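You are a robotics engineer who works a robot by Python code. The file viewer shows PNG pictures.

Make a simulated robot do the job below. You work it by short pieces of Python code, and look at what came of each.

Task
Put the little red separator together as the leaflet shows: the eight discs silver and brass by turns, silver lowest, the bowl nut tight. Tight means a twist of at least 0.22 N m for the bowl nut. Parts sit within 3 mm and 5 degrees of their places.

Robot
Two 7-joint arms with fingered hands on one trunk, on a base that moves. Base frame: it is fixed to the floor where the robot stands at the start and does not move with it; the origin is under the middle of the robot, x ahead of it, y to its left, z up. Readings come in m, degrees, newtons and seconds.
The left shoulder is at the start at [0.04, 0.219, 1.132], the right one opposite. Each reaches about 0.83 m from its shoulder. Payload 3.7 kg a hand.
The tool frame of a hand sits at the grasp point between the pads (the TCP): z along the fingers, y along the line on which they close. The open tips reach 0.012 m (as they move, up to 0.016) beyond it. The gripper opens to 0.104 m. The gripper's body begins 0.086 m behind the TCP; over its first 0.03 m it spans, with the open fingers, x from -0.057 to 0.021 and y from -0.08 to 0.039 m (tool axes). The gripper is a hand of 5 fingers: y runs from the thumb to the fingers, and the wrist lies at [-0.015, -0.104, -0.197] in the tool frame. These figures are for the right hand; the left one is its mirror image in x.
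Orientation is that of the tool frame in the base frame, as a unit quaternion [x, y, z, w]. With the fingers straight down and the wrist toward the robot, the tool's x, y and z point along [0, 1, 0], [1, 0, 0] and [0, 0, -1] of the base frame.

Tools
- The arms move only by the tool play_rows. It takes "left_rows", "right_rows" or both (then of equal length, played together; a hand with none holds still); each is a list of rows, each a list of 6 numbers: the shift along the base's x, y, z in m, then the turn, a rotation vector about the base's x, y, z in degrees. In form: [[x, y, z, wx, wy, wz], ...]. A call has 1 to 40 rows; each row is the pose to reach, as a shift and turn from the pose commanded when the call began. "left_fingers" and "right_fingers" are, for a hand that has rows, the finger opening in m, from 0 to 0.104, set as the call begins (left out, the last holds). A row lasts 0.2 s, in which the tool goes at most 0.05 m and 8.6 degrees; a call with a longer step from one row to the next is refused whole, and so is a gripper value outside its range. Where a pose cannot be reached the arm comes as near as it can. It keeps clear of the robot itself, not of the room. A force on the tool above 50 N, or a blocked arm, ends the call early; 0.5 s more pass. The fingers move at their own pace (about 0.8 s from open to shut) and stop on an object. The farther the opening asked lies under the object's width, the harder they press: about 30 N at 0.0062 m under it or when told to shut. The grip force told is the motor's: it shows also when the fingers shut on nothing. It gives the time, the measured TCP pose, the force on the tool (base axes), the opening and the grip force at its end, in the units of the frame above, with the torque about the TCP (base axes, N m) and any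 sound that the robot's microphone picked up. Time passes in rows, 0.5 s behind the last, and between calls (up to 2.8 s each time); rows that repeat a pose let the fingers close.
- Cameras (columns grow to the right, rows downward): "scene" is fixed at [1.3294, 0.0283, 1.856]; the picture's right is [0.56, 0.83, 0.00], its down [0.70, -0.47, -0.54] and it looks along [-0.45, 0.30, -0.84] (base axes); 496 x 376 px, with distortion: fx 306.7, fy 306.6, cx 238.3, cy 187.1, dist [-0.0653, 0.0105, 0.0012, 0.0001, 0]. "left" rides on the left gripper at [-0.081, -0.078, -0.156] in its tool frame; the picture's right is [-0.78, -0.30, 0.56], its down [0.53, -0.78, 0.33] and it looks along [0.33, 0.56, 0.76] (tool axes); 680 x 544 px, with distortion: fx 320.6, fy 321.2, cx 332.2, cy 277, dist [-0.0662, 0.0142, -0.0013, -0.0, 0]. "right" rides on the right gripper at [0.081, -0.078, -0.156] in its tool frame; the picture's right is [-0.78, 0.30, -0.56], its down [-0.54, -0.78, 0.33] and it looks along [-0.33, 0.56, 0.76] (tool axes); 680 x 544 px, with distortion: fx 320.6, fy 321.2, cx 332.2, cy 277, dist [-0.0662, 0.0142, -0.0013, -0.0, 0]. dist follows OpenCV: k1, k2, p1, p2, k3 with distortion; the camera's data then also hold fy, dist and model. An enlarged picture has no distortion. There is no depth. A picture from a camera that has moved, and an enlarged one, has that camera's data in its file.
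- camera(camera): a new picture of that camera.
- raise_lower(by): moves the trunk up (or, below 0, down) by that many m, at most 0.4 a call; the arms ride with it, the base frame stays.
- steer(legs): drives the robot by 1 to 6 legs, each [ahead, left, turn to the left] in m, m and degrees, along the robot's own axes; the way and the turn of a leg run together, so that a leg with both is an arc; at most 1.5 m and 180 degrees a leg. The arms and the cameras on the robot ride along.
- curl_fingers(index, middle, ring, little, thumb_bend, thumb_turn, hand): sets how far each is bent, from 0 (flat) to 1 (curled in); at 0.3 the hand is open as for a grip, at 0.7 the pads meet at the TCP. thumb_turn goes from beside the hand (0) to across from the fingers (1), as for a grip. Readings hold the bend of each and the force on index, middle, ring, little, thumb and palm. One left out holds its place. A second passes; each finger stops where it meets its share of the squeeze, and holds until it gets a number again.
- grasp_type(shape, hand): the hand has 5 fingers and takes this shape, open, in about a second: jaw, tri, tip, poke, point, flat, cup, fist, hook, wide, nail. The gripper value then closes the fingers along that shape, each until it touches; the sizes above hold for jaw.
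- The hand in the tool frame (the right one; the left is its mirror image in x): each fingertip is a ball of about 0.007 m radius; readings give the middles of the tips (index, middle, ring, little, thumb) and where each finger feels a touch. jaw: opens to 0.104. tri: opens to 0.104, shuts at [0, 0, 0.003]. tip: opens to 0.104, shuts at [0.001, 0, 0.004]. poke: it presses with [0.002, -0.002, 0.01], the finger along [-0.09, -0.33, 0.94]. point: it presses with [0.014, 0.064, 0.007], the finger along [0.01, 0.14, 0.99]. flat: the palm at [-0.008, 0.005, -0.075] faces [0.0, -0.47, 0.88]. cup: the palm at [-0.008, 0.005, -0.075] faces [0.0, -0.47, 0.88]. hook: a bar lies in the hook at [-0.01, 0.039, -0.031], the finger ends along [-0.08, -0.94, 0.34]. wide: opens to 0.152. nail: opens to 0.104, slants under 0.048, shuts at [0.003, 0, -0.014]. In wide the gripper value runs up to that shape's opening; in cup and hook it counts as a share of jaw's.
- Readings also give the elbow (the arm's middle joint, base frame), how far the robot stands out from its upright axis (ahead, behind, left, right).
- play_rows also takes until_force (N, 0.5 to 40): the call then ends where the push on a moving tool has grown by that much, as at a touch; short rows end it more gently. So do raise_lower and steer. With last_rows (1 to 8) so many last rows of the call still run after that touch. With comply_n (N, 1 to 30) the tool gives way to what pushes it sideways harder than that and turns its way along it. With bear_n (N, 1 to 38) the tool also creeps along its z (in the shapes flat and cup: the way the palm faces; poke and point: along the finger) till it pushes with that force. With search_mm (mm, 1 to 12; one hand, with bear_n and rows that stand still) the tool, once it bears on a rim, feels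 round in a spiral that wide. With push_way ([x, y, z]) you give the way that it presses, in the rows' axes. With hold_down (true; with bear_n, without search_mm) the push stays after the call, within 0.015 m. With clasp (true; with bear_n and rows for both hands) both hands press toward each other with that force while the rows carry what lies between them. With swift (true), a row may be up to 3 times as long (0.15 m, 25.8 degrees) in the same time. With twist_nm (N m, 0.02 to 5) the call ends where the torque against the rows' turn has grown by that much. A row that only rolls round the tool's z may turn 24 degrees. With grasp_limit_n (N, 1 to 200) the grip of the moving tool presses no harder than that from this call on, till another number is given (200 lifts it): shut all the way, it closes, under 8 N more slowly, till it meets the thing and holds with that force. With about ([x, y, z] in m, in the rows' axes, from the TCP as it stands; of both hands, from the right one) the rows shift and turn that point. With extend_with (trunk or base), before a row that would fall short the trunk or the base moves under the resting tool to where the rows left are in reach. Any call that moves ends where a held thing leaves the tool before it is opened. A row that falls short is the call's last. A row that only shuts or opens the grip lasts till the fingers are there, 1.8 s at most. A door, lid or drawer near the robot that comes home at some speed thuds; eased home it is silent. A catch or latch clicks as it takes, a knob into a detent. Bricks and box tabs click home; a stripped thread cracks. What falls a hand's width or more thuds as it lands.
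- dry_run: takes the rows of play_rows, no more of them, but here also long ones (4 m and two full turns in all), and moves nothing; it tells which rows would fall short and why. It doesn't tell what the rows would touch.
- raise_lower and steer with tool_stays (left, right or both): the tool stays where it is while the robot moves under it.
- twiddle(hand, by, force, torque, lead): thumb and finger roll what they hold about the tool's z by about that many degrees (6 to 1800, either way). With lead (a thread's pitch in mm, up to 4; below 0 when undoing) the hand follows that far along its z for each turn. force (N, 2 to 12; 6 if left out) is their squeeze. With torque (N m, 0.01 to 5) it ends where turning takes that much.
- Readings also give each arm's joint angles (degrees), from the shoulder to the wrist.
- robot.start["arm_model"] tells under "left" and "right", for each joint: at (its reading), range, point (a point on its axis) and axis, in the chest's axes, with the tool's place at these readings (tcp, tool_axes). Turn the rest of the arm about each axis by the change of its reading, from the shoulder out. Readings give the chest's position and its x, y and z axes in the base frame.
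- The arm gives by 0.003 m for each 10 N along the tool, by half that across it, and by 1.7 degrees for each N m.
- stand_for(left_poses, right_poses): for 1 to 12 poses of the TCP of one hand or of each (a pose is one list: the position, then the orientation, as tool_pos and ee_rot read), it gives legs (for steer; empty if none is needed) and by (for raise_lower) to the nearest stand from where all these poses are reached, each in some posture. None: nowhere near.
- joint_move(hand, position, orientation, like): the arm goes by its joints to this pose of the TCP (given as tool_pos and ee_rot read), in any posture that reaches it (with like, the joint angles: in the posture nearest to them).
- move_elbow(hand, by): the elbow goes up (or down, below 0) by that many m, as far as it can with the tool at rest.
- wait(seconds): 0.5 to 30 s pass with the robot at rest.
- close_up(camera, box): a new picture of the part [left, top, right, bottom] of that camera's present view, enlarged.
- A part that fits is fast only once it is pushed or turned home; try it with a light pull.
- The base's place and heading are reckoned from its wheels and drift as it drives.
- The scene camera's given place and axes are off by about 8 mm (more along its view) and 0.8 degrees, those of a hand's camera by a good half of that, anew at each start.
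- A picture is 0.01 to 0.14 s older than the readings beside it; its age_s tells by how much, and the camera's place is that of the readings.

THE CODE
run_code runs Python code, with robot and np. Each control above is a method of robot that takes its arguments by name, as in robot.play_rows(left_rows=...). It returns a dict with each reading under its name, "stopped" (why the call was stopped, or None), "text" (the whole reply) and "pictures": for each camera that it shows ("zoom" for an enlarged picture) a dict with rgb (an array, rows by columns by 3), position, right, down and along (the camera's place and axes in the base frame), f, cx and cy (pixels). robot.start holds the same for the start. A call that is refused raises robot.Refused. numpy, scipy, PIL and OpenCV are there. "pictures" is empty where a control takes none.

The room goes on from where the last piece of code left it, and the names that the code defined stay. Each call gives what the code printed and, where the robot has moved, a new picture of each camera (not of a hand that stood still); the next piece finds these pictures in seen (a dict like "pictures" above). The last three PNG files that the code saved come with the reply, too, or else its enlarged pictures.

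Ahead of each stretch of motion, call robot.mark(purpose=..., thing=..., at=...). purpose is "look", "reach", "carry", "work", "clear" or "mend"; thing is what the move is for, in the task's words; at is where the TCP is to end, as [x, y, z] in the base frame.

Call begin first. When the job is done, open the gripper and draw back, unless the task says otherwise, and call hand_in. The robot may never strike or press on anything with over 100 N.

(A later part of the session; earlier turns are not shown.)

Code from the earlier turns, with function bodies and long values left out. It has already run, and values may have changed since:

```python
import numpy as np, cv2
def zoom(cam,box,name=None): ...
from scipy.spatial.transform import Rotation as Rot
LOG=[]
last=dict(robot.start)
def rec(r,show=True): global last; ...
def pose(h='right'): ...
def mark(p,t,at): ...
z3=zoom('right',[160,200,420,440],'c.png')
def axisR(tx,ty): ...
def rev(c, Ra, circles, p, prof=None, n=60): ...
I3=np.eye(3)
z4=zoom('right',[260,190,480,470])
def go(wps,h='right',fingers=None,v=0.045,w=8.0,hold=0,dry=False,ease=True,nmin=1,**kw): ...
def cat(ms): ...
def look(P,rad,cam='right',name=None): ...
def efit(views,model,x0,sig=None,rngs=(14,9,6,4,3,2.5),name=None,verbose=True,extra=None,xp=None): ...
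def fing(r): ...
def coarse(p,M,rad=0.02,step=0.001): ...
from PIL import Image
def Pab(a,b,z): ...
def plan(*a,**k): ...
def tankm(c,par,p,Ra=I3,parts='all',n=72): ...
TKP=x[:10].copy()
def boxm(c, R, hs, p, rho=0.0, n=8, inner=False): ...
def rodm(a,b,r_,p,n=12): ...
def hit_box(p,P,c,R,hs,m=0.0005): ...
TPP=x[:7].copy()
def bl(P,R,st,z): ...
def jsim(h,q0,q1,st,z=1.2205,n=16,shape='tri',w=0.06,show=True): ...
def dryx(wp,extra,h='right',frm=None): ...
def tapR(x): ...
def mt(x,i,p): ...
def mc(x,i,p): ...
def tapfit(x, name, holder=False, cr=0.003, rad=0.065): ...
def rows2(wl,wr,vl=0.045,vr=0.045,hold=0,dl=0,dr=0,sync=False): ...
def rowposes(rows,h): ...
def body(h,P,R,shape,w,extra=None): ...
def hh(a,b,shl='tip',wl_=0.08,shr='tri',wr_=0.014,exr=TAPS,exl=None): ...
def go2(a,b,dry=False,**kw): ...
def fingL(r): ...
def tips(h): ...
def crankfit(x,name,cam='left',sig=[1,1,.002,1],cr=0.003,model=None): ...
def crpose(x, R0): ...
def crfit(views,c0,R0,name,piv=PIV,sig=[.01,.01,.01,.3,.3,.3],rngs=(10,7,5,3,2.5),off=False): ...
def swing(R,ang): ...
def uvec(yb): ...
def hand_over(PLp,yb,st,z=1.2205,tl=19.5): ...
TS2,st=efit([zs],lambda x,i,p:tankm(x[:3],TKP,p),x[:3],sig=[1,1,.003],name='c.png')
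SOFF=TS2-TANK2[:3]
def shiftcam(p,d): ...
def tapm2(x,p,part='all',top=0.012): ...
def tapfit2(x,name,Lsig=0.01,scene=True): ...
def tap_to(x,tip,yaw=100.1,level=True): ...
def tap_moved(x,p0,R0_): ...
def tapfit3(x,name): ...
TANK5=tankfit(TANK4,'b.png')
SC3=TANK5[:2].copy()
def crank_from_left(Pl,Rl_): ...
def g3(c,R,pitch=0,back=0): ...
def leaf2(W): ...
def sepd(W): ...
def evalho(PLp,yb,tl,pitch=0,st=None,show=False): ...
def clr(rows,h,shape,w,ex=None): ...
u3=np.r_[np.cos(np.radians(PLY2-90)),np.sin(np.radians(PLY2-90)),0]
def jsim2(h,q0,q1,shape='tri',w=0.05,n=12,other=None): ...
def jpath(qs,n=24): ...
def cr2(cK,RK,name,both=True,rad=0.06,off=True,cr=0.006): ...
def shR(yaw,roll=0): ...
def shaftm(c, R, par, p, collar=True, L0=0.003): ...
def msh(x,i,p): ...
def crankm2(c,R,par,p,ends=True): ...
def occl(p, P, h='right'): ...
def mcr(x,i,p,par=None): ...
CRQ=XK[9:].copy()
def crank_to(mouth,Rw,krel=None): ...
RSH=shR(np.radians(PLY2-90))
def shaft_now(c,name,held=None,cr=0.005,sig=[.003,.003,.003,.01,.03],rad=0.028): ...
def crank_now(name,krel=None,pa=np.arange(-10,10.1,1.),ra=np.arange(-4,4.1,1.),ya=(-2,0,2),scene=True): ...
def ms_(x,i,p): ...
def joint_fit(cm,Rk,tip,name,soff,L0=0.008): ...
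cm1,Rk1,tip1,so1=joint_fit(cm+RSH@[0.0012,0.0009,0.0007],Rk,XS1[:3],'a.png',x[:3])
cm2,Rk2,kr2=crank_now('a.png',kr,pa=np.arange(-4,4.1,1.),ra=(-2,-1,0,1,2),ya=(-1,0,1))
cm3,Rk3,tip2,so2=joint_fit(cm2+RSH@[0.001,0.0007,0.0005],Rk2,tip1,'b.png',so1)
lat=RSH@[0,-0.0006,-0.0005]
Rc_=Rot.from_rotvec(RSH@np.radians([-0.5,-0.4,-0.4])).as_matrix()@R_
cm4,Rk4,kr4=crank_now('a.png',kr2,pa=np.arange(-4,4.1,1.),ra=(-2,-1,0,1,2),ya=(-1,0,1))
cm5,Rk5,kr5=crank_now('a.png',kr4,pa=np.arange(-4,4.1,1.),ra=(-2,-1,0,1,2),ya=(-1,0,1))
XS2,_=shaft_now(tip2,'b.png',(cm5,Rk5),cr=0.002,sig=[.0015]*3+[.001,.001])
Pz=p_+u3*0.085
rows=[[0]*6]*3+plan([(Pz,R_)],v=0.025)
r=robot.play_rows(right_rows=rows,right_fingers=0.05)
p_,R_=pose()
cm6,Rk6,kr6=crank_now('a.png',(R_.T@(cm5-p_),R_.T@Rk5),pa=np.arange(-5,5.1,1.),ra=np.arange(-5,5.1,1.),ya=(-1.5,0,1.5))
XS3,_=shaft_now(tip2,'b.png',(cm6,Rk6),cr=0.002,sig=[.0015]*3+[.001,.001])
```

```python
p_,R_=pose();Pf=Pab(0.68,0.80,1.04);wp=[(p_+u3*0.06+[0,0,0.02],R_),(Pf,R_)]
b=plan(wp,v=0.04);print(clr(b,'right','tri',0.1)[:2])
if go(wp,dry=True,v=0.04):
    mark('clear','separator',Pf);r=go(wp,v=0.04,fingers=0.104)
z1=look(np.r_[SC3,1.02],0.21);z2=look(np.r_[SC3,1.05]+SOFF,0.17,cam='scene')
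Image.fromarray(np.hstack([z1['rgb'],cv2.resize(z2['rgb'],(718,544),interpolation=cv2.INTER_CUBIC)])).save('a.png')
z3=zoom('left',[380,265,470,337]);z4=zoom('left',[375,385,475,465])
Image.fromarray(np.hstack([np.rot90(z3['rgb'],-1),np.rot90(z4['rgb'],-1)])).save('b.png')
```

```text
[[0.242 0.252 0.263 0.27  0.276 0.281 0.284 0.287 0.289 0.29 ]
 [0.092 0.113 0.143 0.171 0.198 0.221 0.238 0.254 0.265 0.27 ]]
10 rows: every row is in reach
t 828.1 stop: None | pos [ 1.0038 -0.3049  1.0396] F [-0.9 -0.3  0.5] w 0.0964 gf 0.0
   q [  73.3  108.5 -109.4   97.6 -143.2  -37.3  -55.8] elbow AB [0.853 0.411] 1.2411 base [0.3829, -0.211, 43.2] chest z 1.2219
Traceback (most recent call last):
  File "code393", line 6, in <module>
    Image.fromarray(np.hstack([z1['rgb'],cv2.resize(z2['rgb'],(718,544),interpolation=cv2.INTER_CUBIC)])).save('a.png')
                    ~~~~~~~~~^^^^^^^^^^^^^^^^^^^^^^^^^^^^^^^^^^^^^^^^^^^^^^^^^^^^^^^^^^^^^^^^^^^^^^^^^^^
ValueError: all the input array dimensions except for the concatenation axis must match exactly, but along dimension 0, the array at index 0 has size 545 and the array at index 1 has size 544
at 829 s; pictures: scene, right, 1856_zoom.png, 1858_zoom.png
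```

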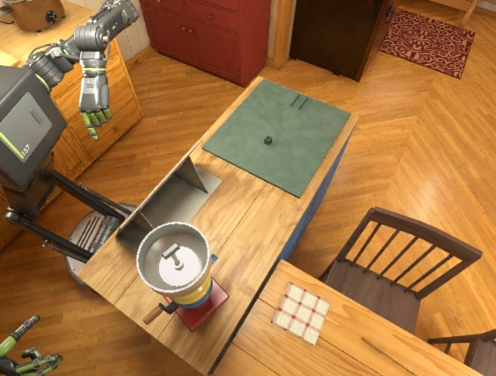

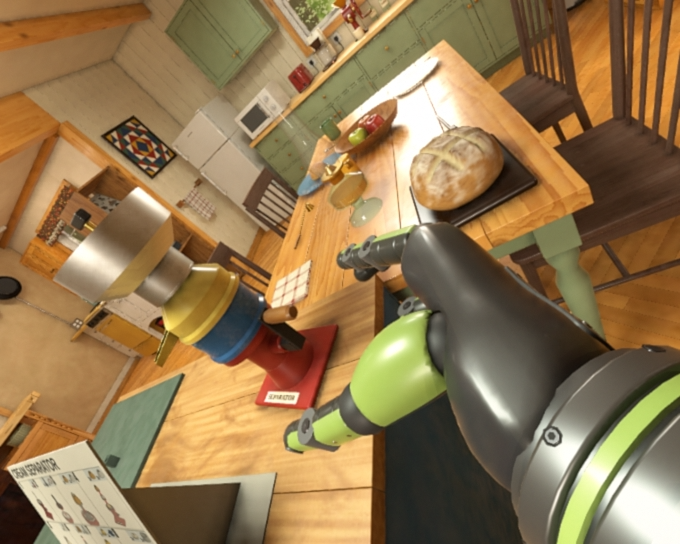

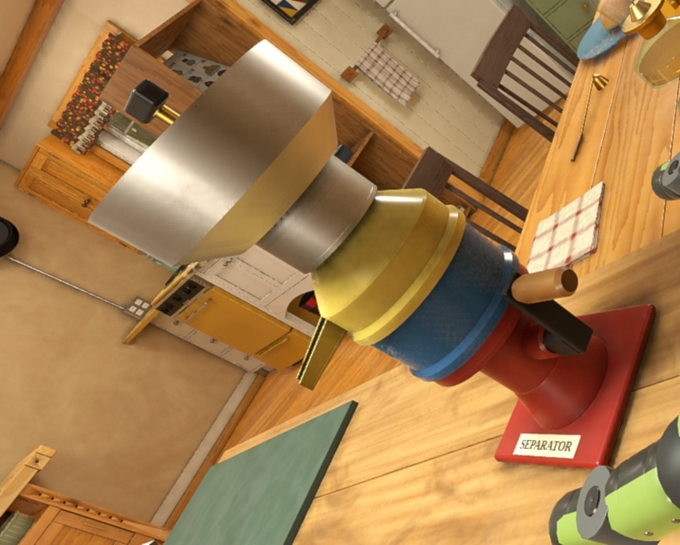

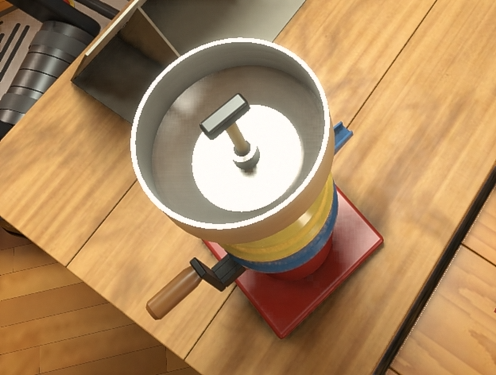

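```python
z3=zoom('left',[385,268,465,332]);z4=zoom('left',[372,385,462,465])
f=lambda im:cv2.resize(np.ascontiguousarray(np.rot90(im,-1)),(int(im.shape[0]*700/im.shape[1]),700))
Image.fromarray(np.hstack([f(z3['rgb']),f(z4['rgb'])])).save('a.png')
# scene view: tap heading and place against the tank and the plate
zs=look(np.r_[SC3,1.17]+SOFF,0.1,cam='scene')
TS3,st=efit([zs],lambda x,i,p:tankm(x[:3],TKP,p,axisR(x[3],x[4])),np.r_[TS2,0,0],sig=[1,1,.001,.1,.1],rngs=(6,4,3,2.5));print('tank moved',TS3[:3]-TS2,'tilt',np.degrees(TS3[3:]))
def m_(x,i,p):
    R=tapR(x);c=x[:3];P,T,m=rodm(c-R[:,2]*0.07,c-R[:,2]*0.012,TPP[4],p,16);return cat([boxm(c,R,TPP[:3],p,0.002,n=10),(P,T,m&~hit_box(p,P,c,R,TPP[:3]))])
x0=np.r_[TS3[:2],TS3[2]+0.108,np.radians(99.2),0,0];zt2=look(x0[:3]-[0,0,0.03],0.04,cam='scene');x0[:2]+=coarse(zt2,m_(x0,0,zt2),0.004,0.0005)
x,st=efit([zt2],m_,x0,sig=[1,1,.0005,1,.05,.05],rngs=(6,4,3,2.5),name='b.png');print('T off axis',x[:2]-TS3[:2],'yaw',np.degrees(x[3]),'tilt',np.degrees(x[4:6]))
zc=look(tip1+SOFF+so1+[0,0,0.03]+u3*0.02,0.05,cam='scene')
xc,st=efit([zc],lambda x,i,p:crankm2(x[:3],crpose(x,Rk6),CRQ,p),np.r_[cm6+SOFF+so1,0,0,0],sig=[.003,.003,.0005,.05,.05,.05],rngs=(6,4,3,2.5),name='c.png');Rq=crpose(xc,Rk6)
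print('crank heading',np.degrees(np.arctan2(Rq[1,0],Rq[0,0]))%180)
p_,R_=pose();cm7,Rk7,_=crank_now(None,(R_.T@(cm6-p_),R_.T@Rk6),pa=(-1,0,1),ra=(-1,0,1),ya=(0,))
```

```text
fit [ 1.0542  0.0362  1.1125 -0.0016 -0.0089] [(294, 330, 0.28)]
tank moved [ 0.0009 -0.0001  0.0009] tilt [-0.0918 -0.5078]
fit [ 1.0547  0.0367  1.2206  1.7396 -0.0006  0.0441] [(65, 83, 0.25)]
T off axis [0.0005 0.0005] yaw 99.67454705121219 tilt [-0.0316  2.5293]
fit [ 1.0663 -0.0255  0.8919 -0.0024 -0.0137 -0.0074] [(102, 119, 0.44)]
crank heading 99.7736825341578
crank [(129, 154, 0.5)] mouth [ 1.0629 -0.0035  0.8842] block in hand [-0.0936  0.1054  0.2951] rot vs shaft (roll,yaw,pitch) [-0.1 -0.3 -2.1] in hand [ -0.9 -14.8  -0.1]
at 834 s; pictures: a.png, b.png, c.png
```

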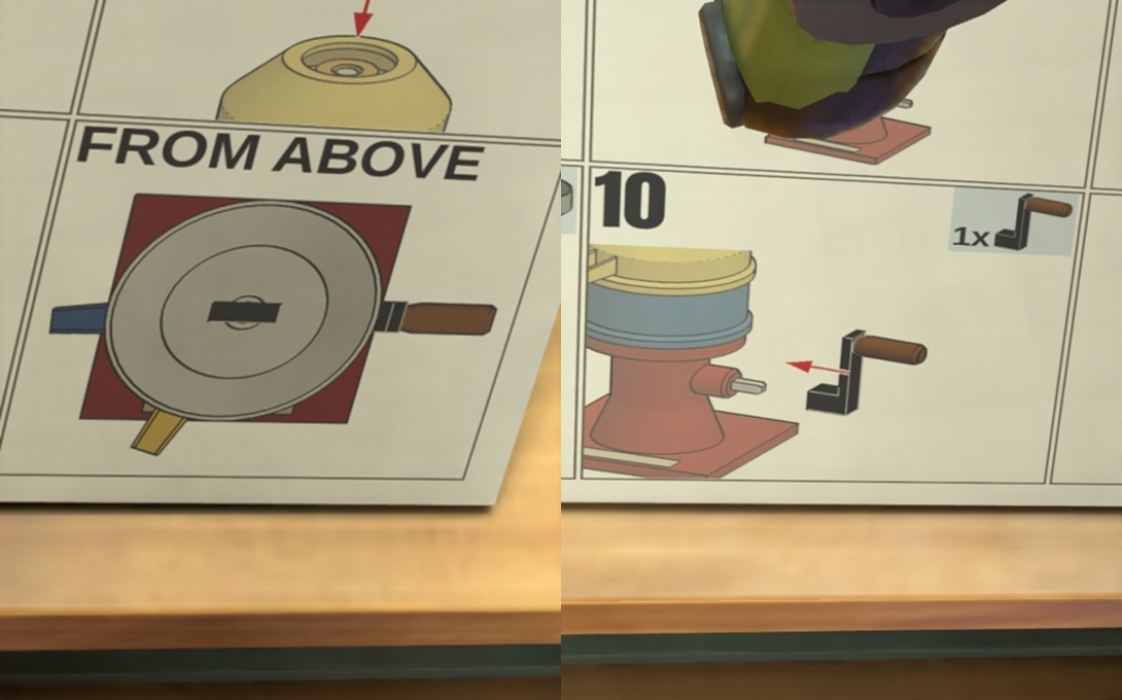

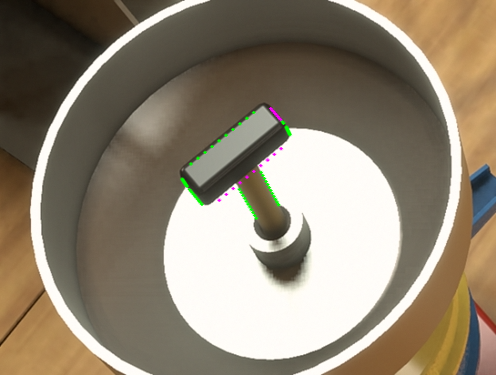

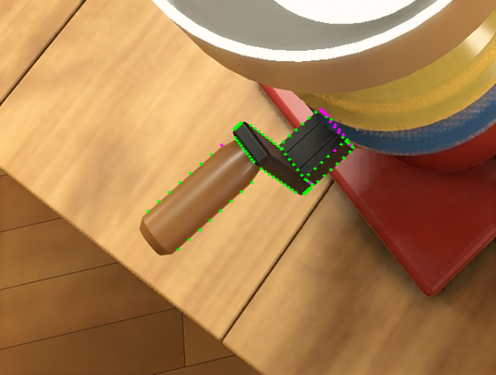

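```python
zr=look(np.r_[SC3,1.17],0.095)
def mk(x,i,p):
    a=np.linspace(0,1,1);M=[rev(x[:3],I3,[(TKP[0],TKP[2],'near'),(TKP[0],TKP[4],'near')],p,None,n=72),rodm(x[:3]+[0,0,TKP[4]+0.003],x[:3]+[0,0,TKP[2]-0.003],TKP[0],p,14)];return cat(M)
x0=TANK5[:3].copy();x0[:2]+=coarse(zr,mk(x0,0,zr),0.008,0.0008)
xt,st=efit([zr],mk,x0,sig=[.003,.003,.003],rngs=(8,5,3,2.5),name='a.png')
z2=look(xt+[0,0,0.1],0.03)
def m_(x,i,p):
    R=tapR(x);c=x[:3];P,T,m=rodm(c-R[:,2]*0.018,c-R[:,2]*0.011,TPP[4],p,6);return cat([boxm(c,R,TPP[:3],p,0.002,n=10),(P,T,m&~hit_box(p,P,c,R,TPP[:3]))])
x0=np.r_[xt+[0,0,0.108],np.radians(100.3),0,0];x0[:2]+=coarse(z2,m_(x0,0,z2),0.004,0.0005)
x,st=efit([z2],m_,x0,sig=[.002,.002,.002,.03,.02,.02],rngs=(8,5,3,2.5),name='b.png',xp=np.r_[xt+[0,0,0.108],x0[3:]]);print('T - tank axis',x[:3]-xt,np.degrees(x[3:]))
print(last['left_width'],last['right_width'],last['left_finger forces'],last['right_finger forces'])
```

```text
fit [1.051  0.0552 1.1042] [(92, 92, 0.29)]
fit [ 1.0506  0.0554  1.2112  1.7233 -0.0199 -0.0187] [(62, 72, 0.52)]
T - tank axis [-0.0004  0.0002  0.107 ] [98.7362 -1.141  -1.0709]
0.094 0.0964 [0.0, 0.1, 0.0, 0.0, 0.0, 0.0] [0.0, 0.0, 0.0, 0.0, 0.1, 0.0]
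at 837 s; pictures: a.png, b.png
```

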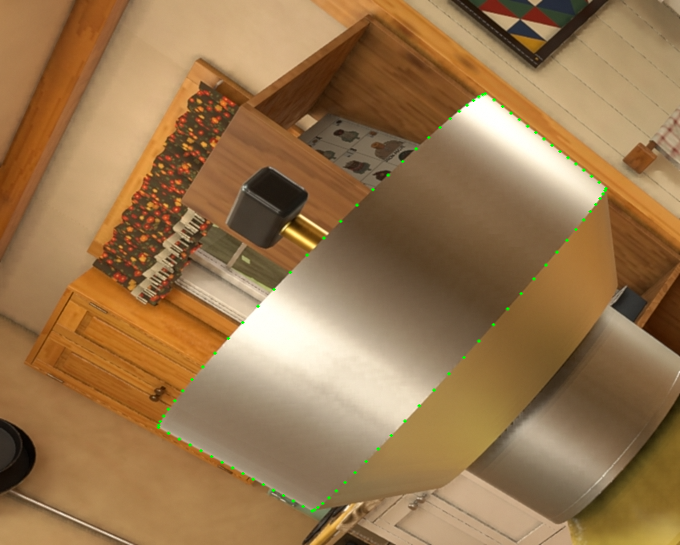

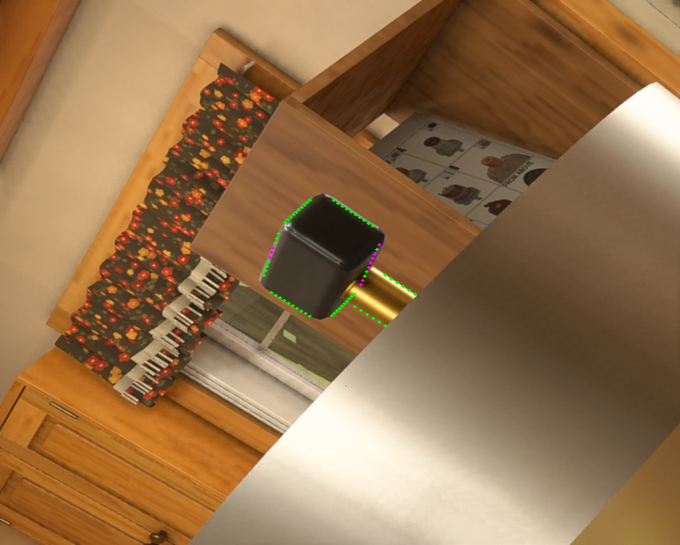

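Request:
hand_in()

```text
Handed in.
```

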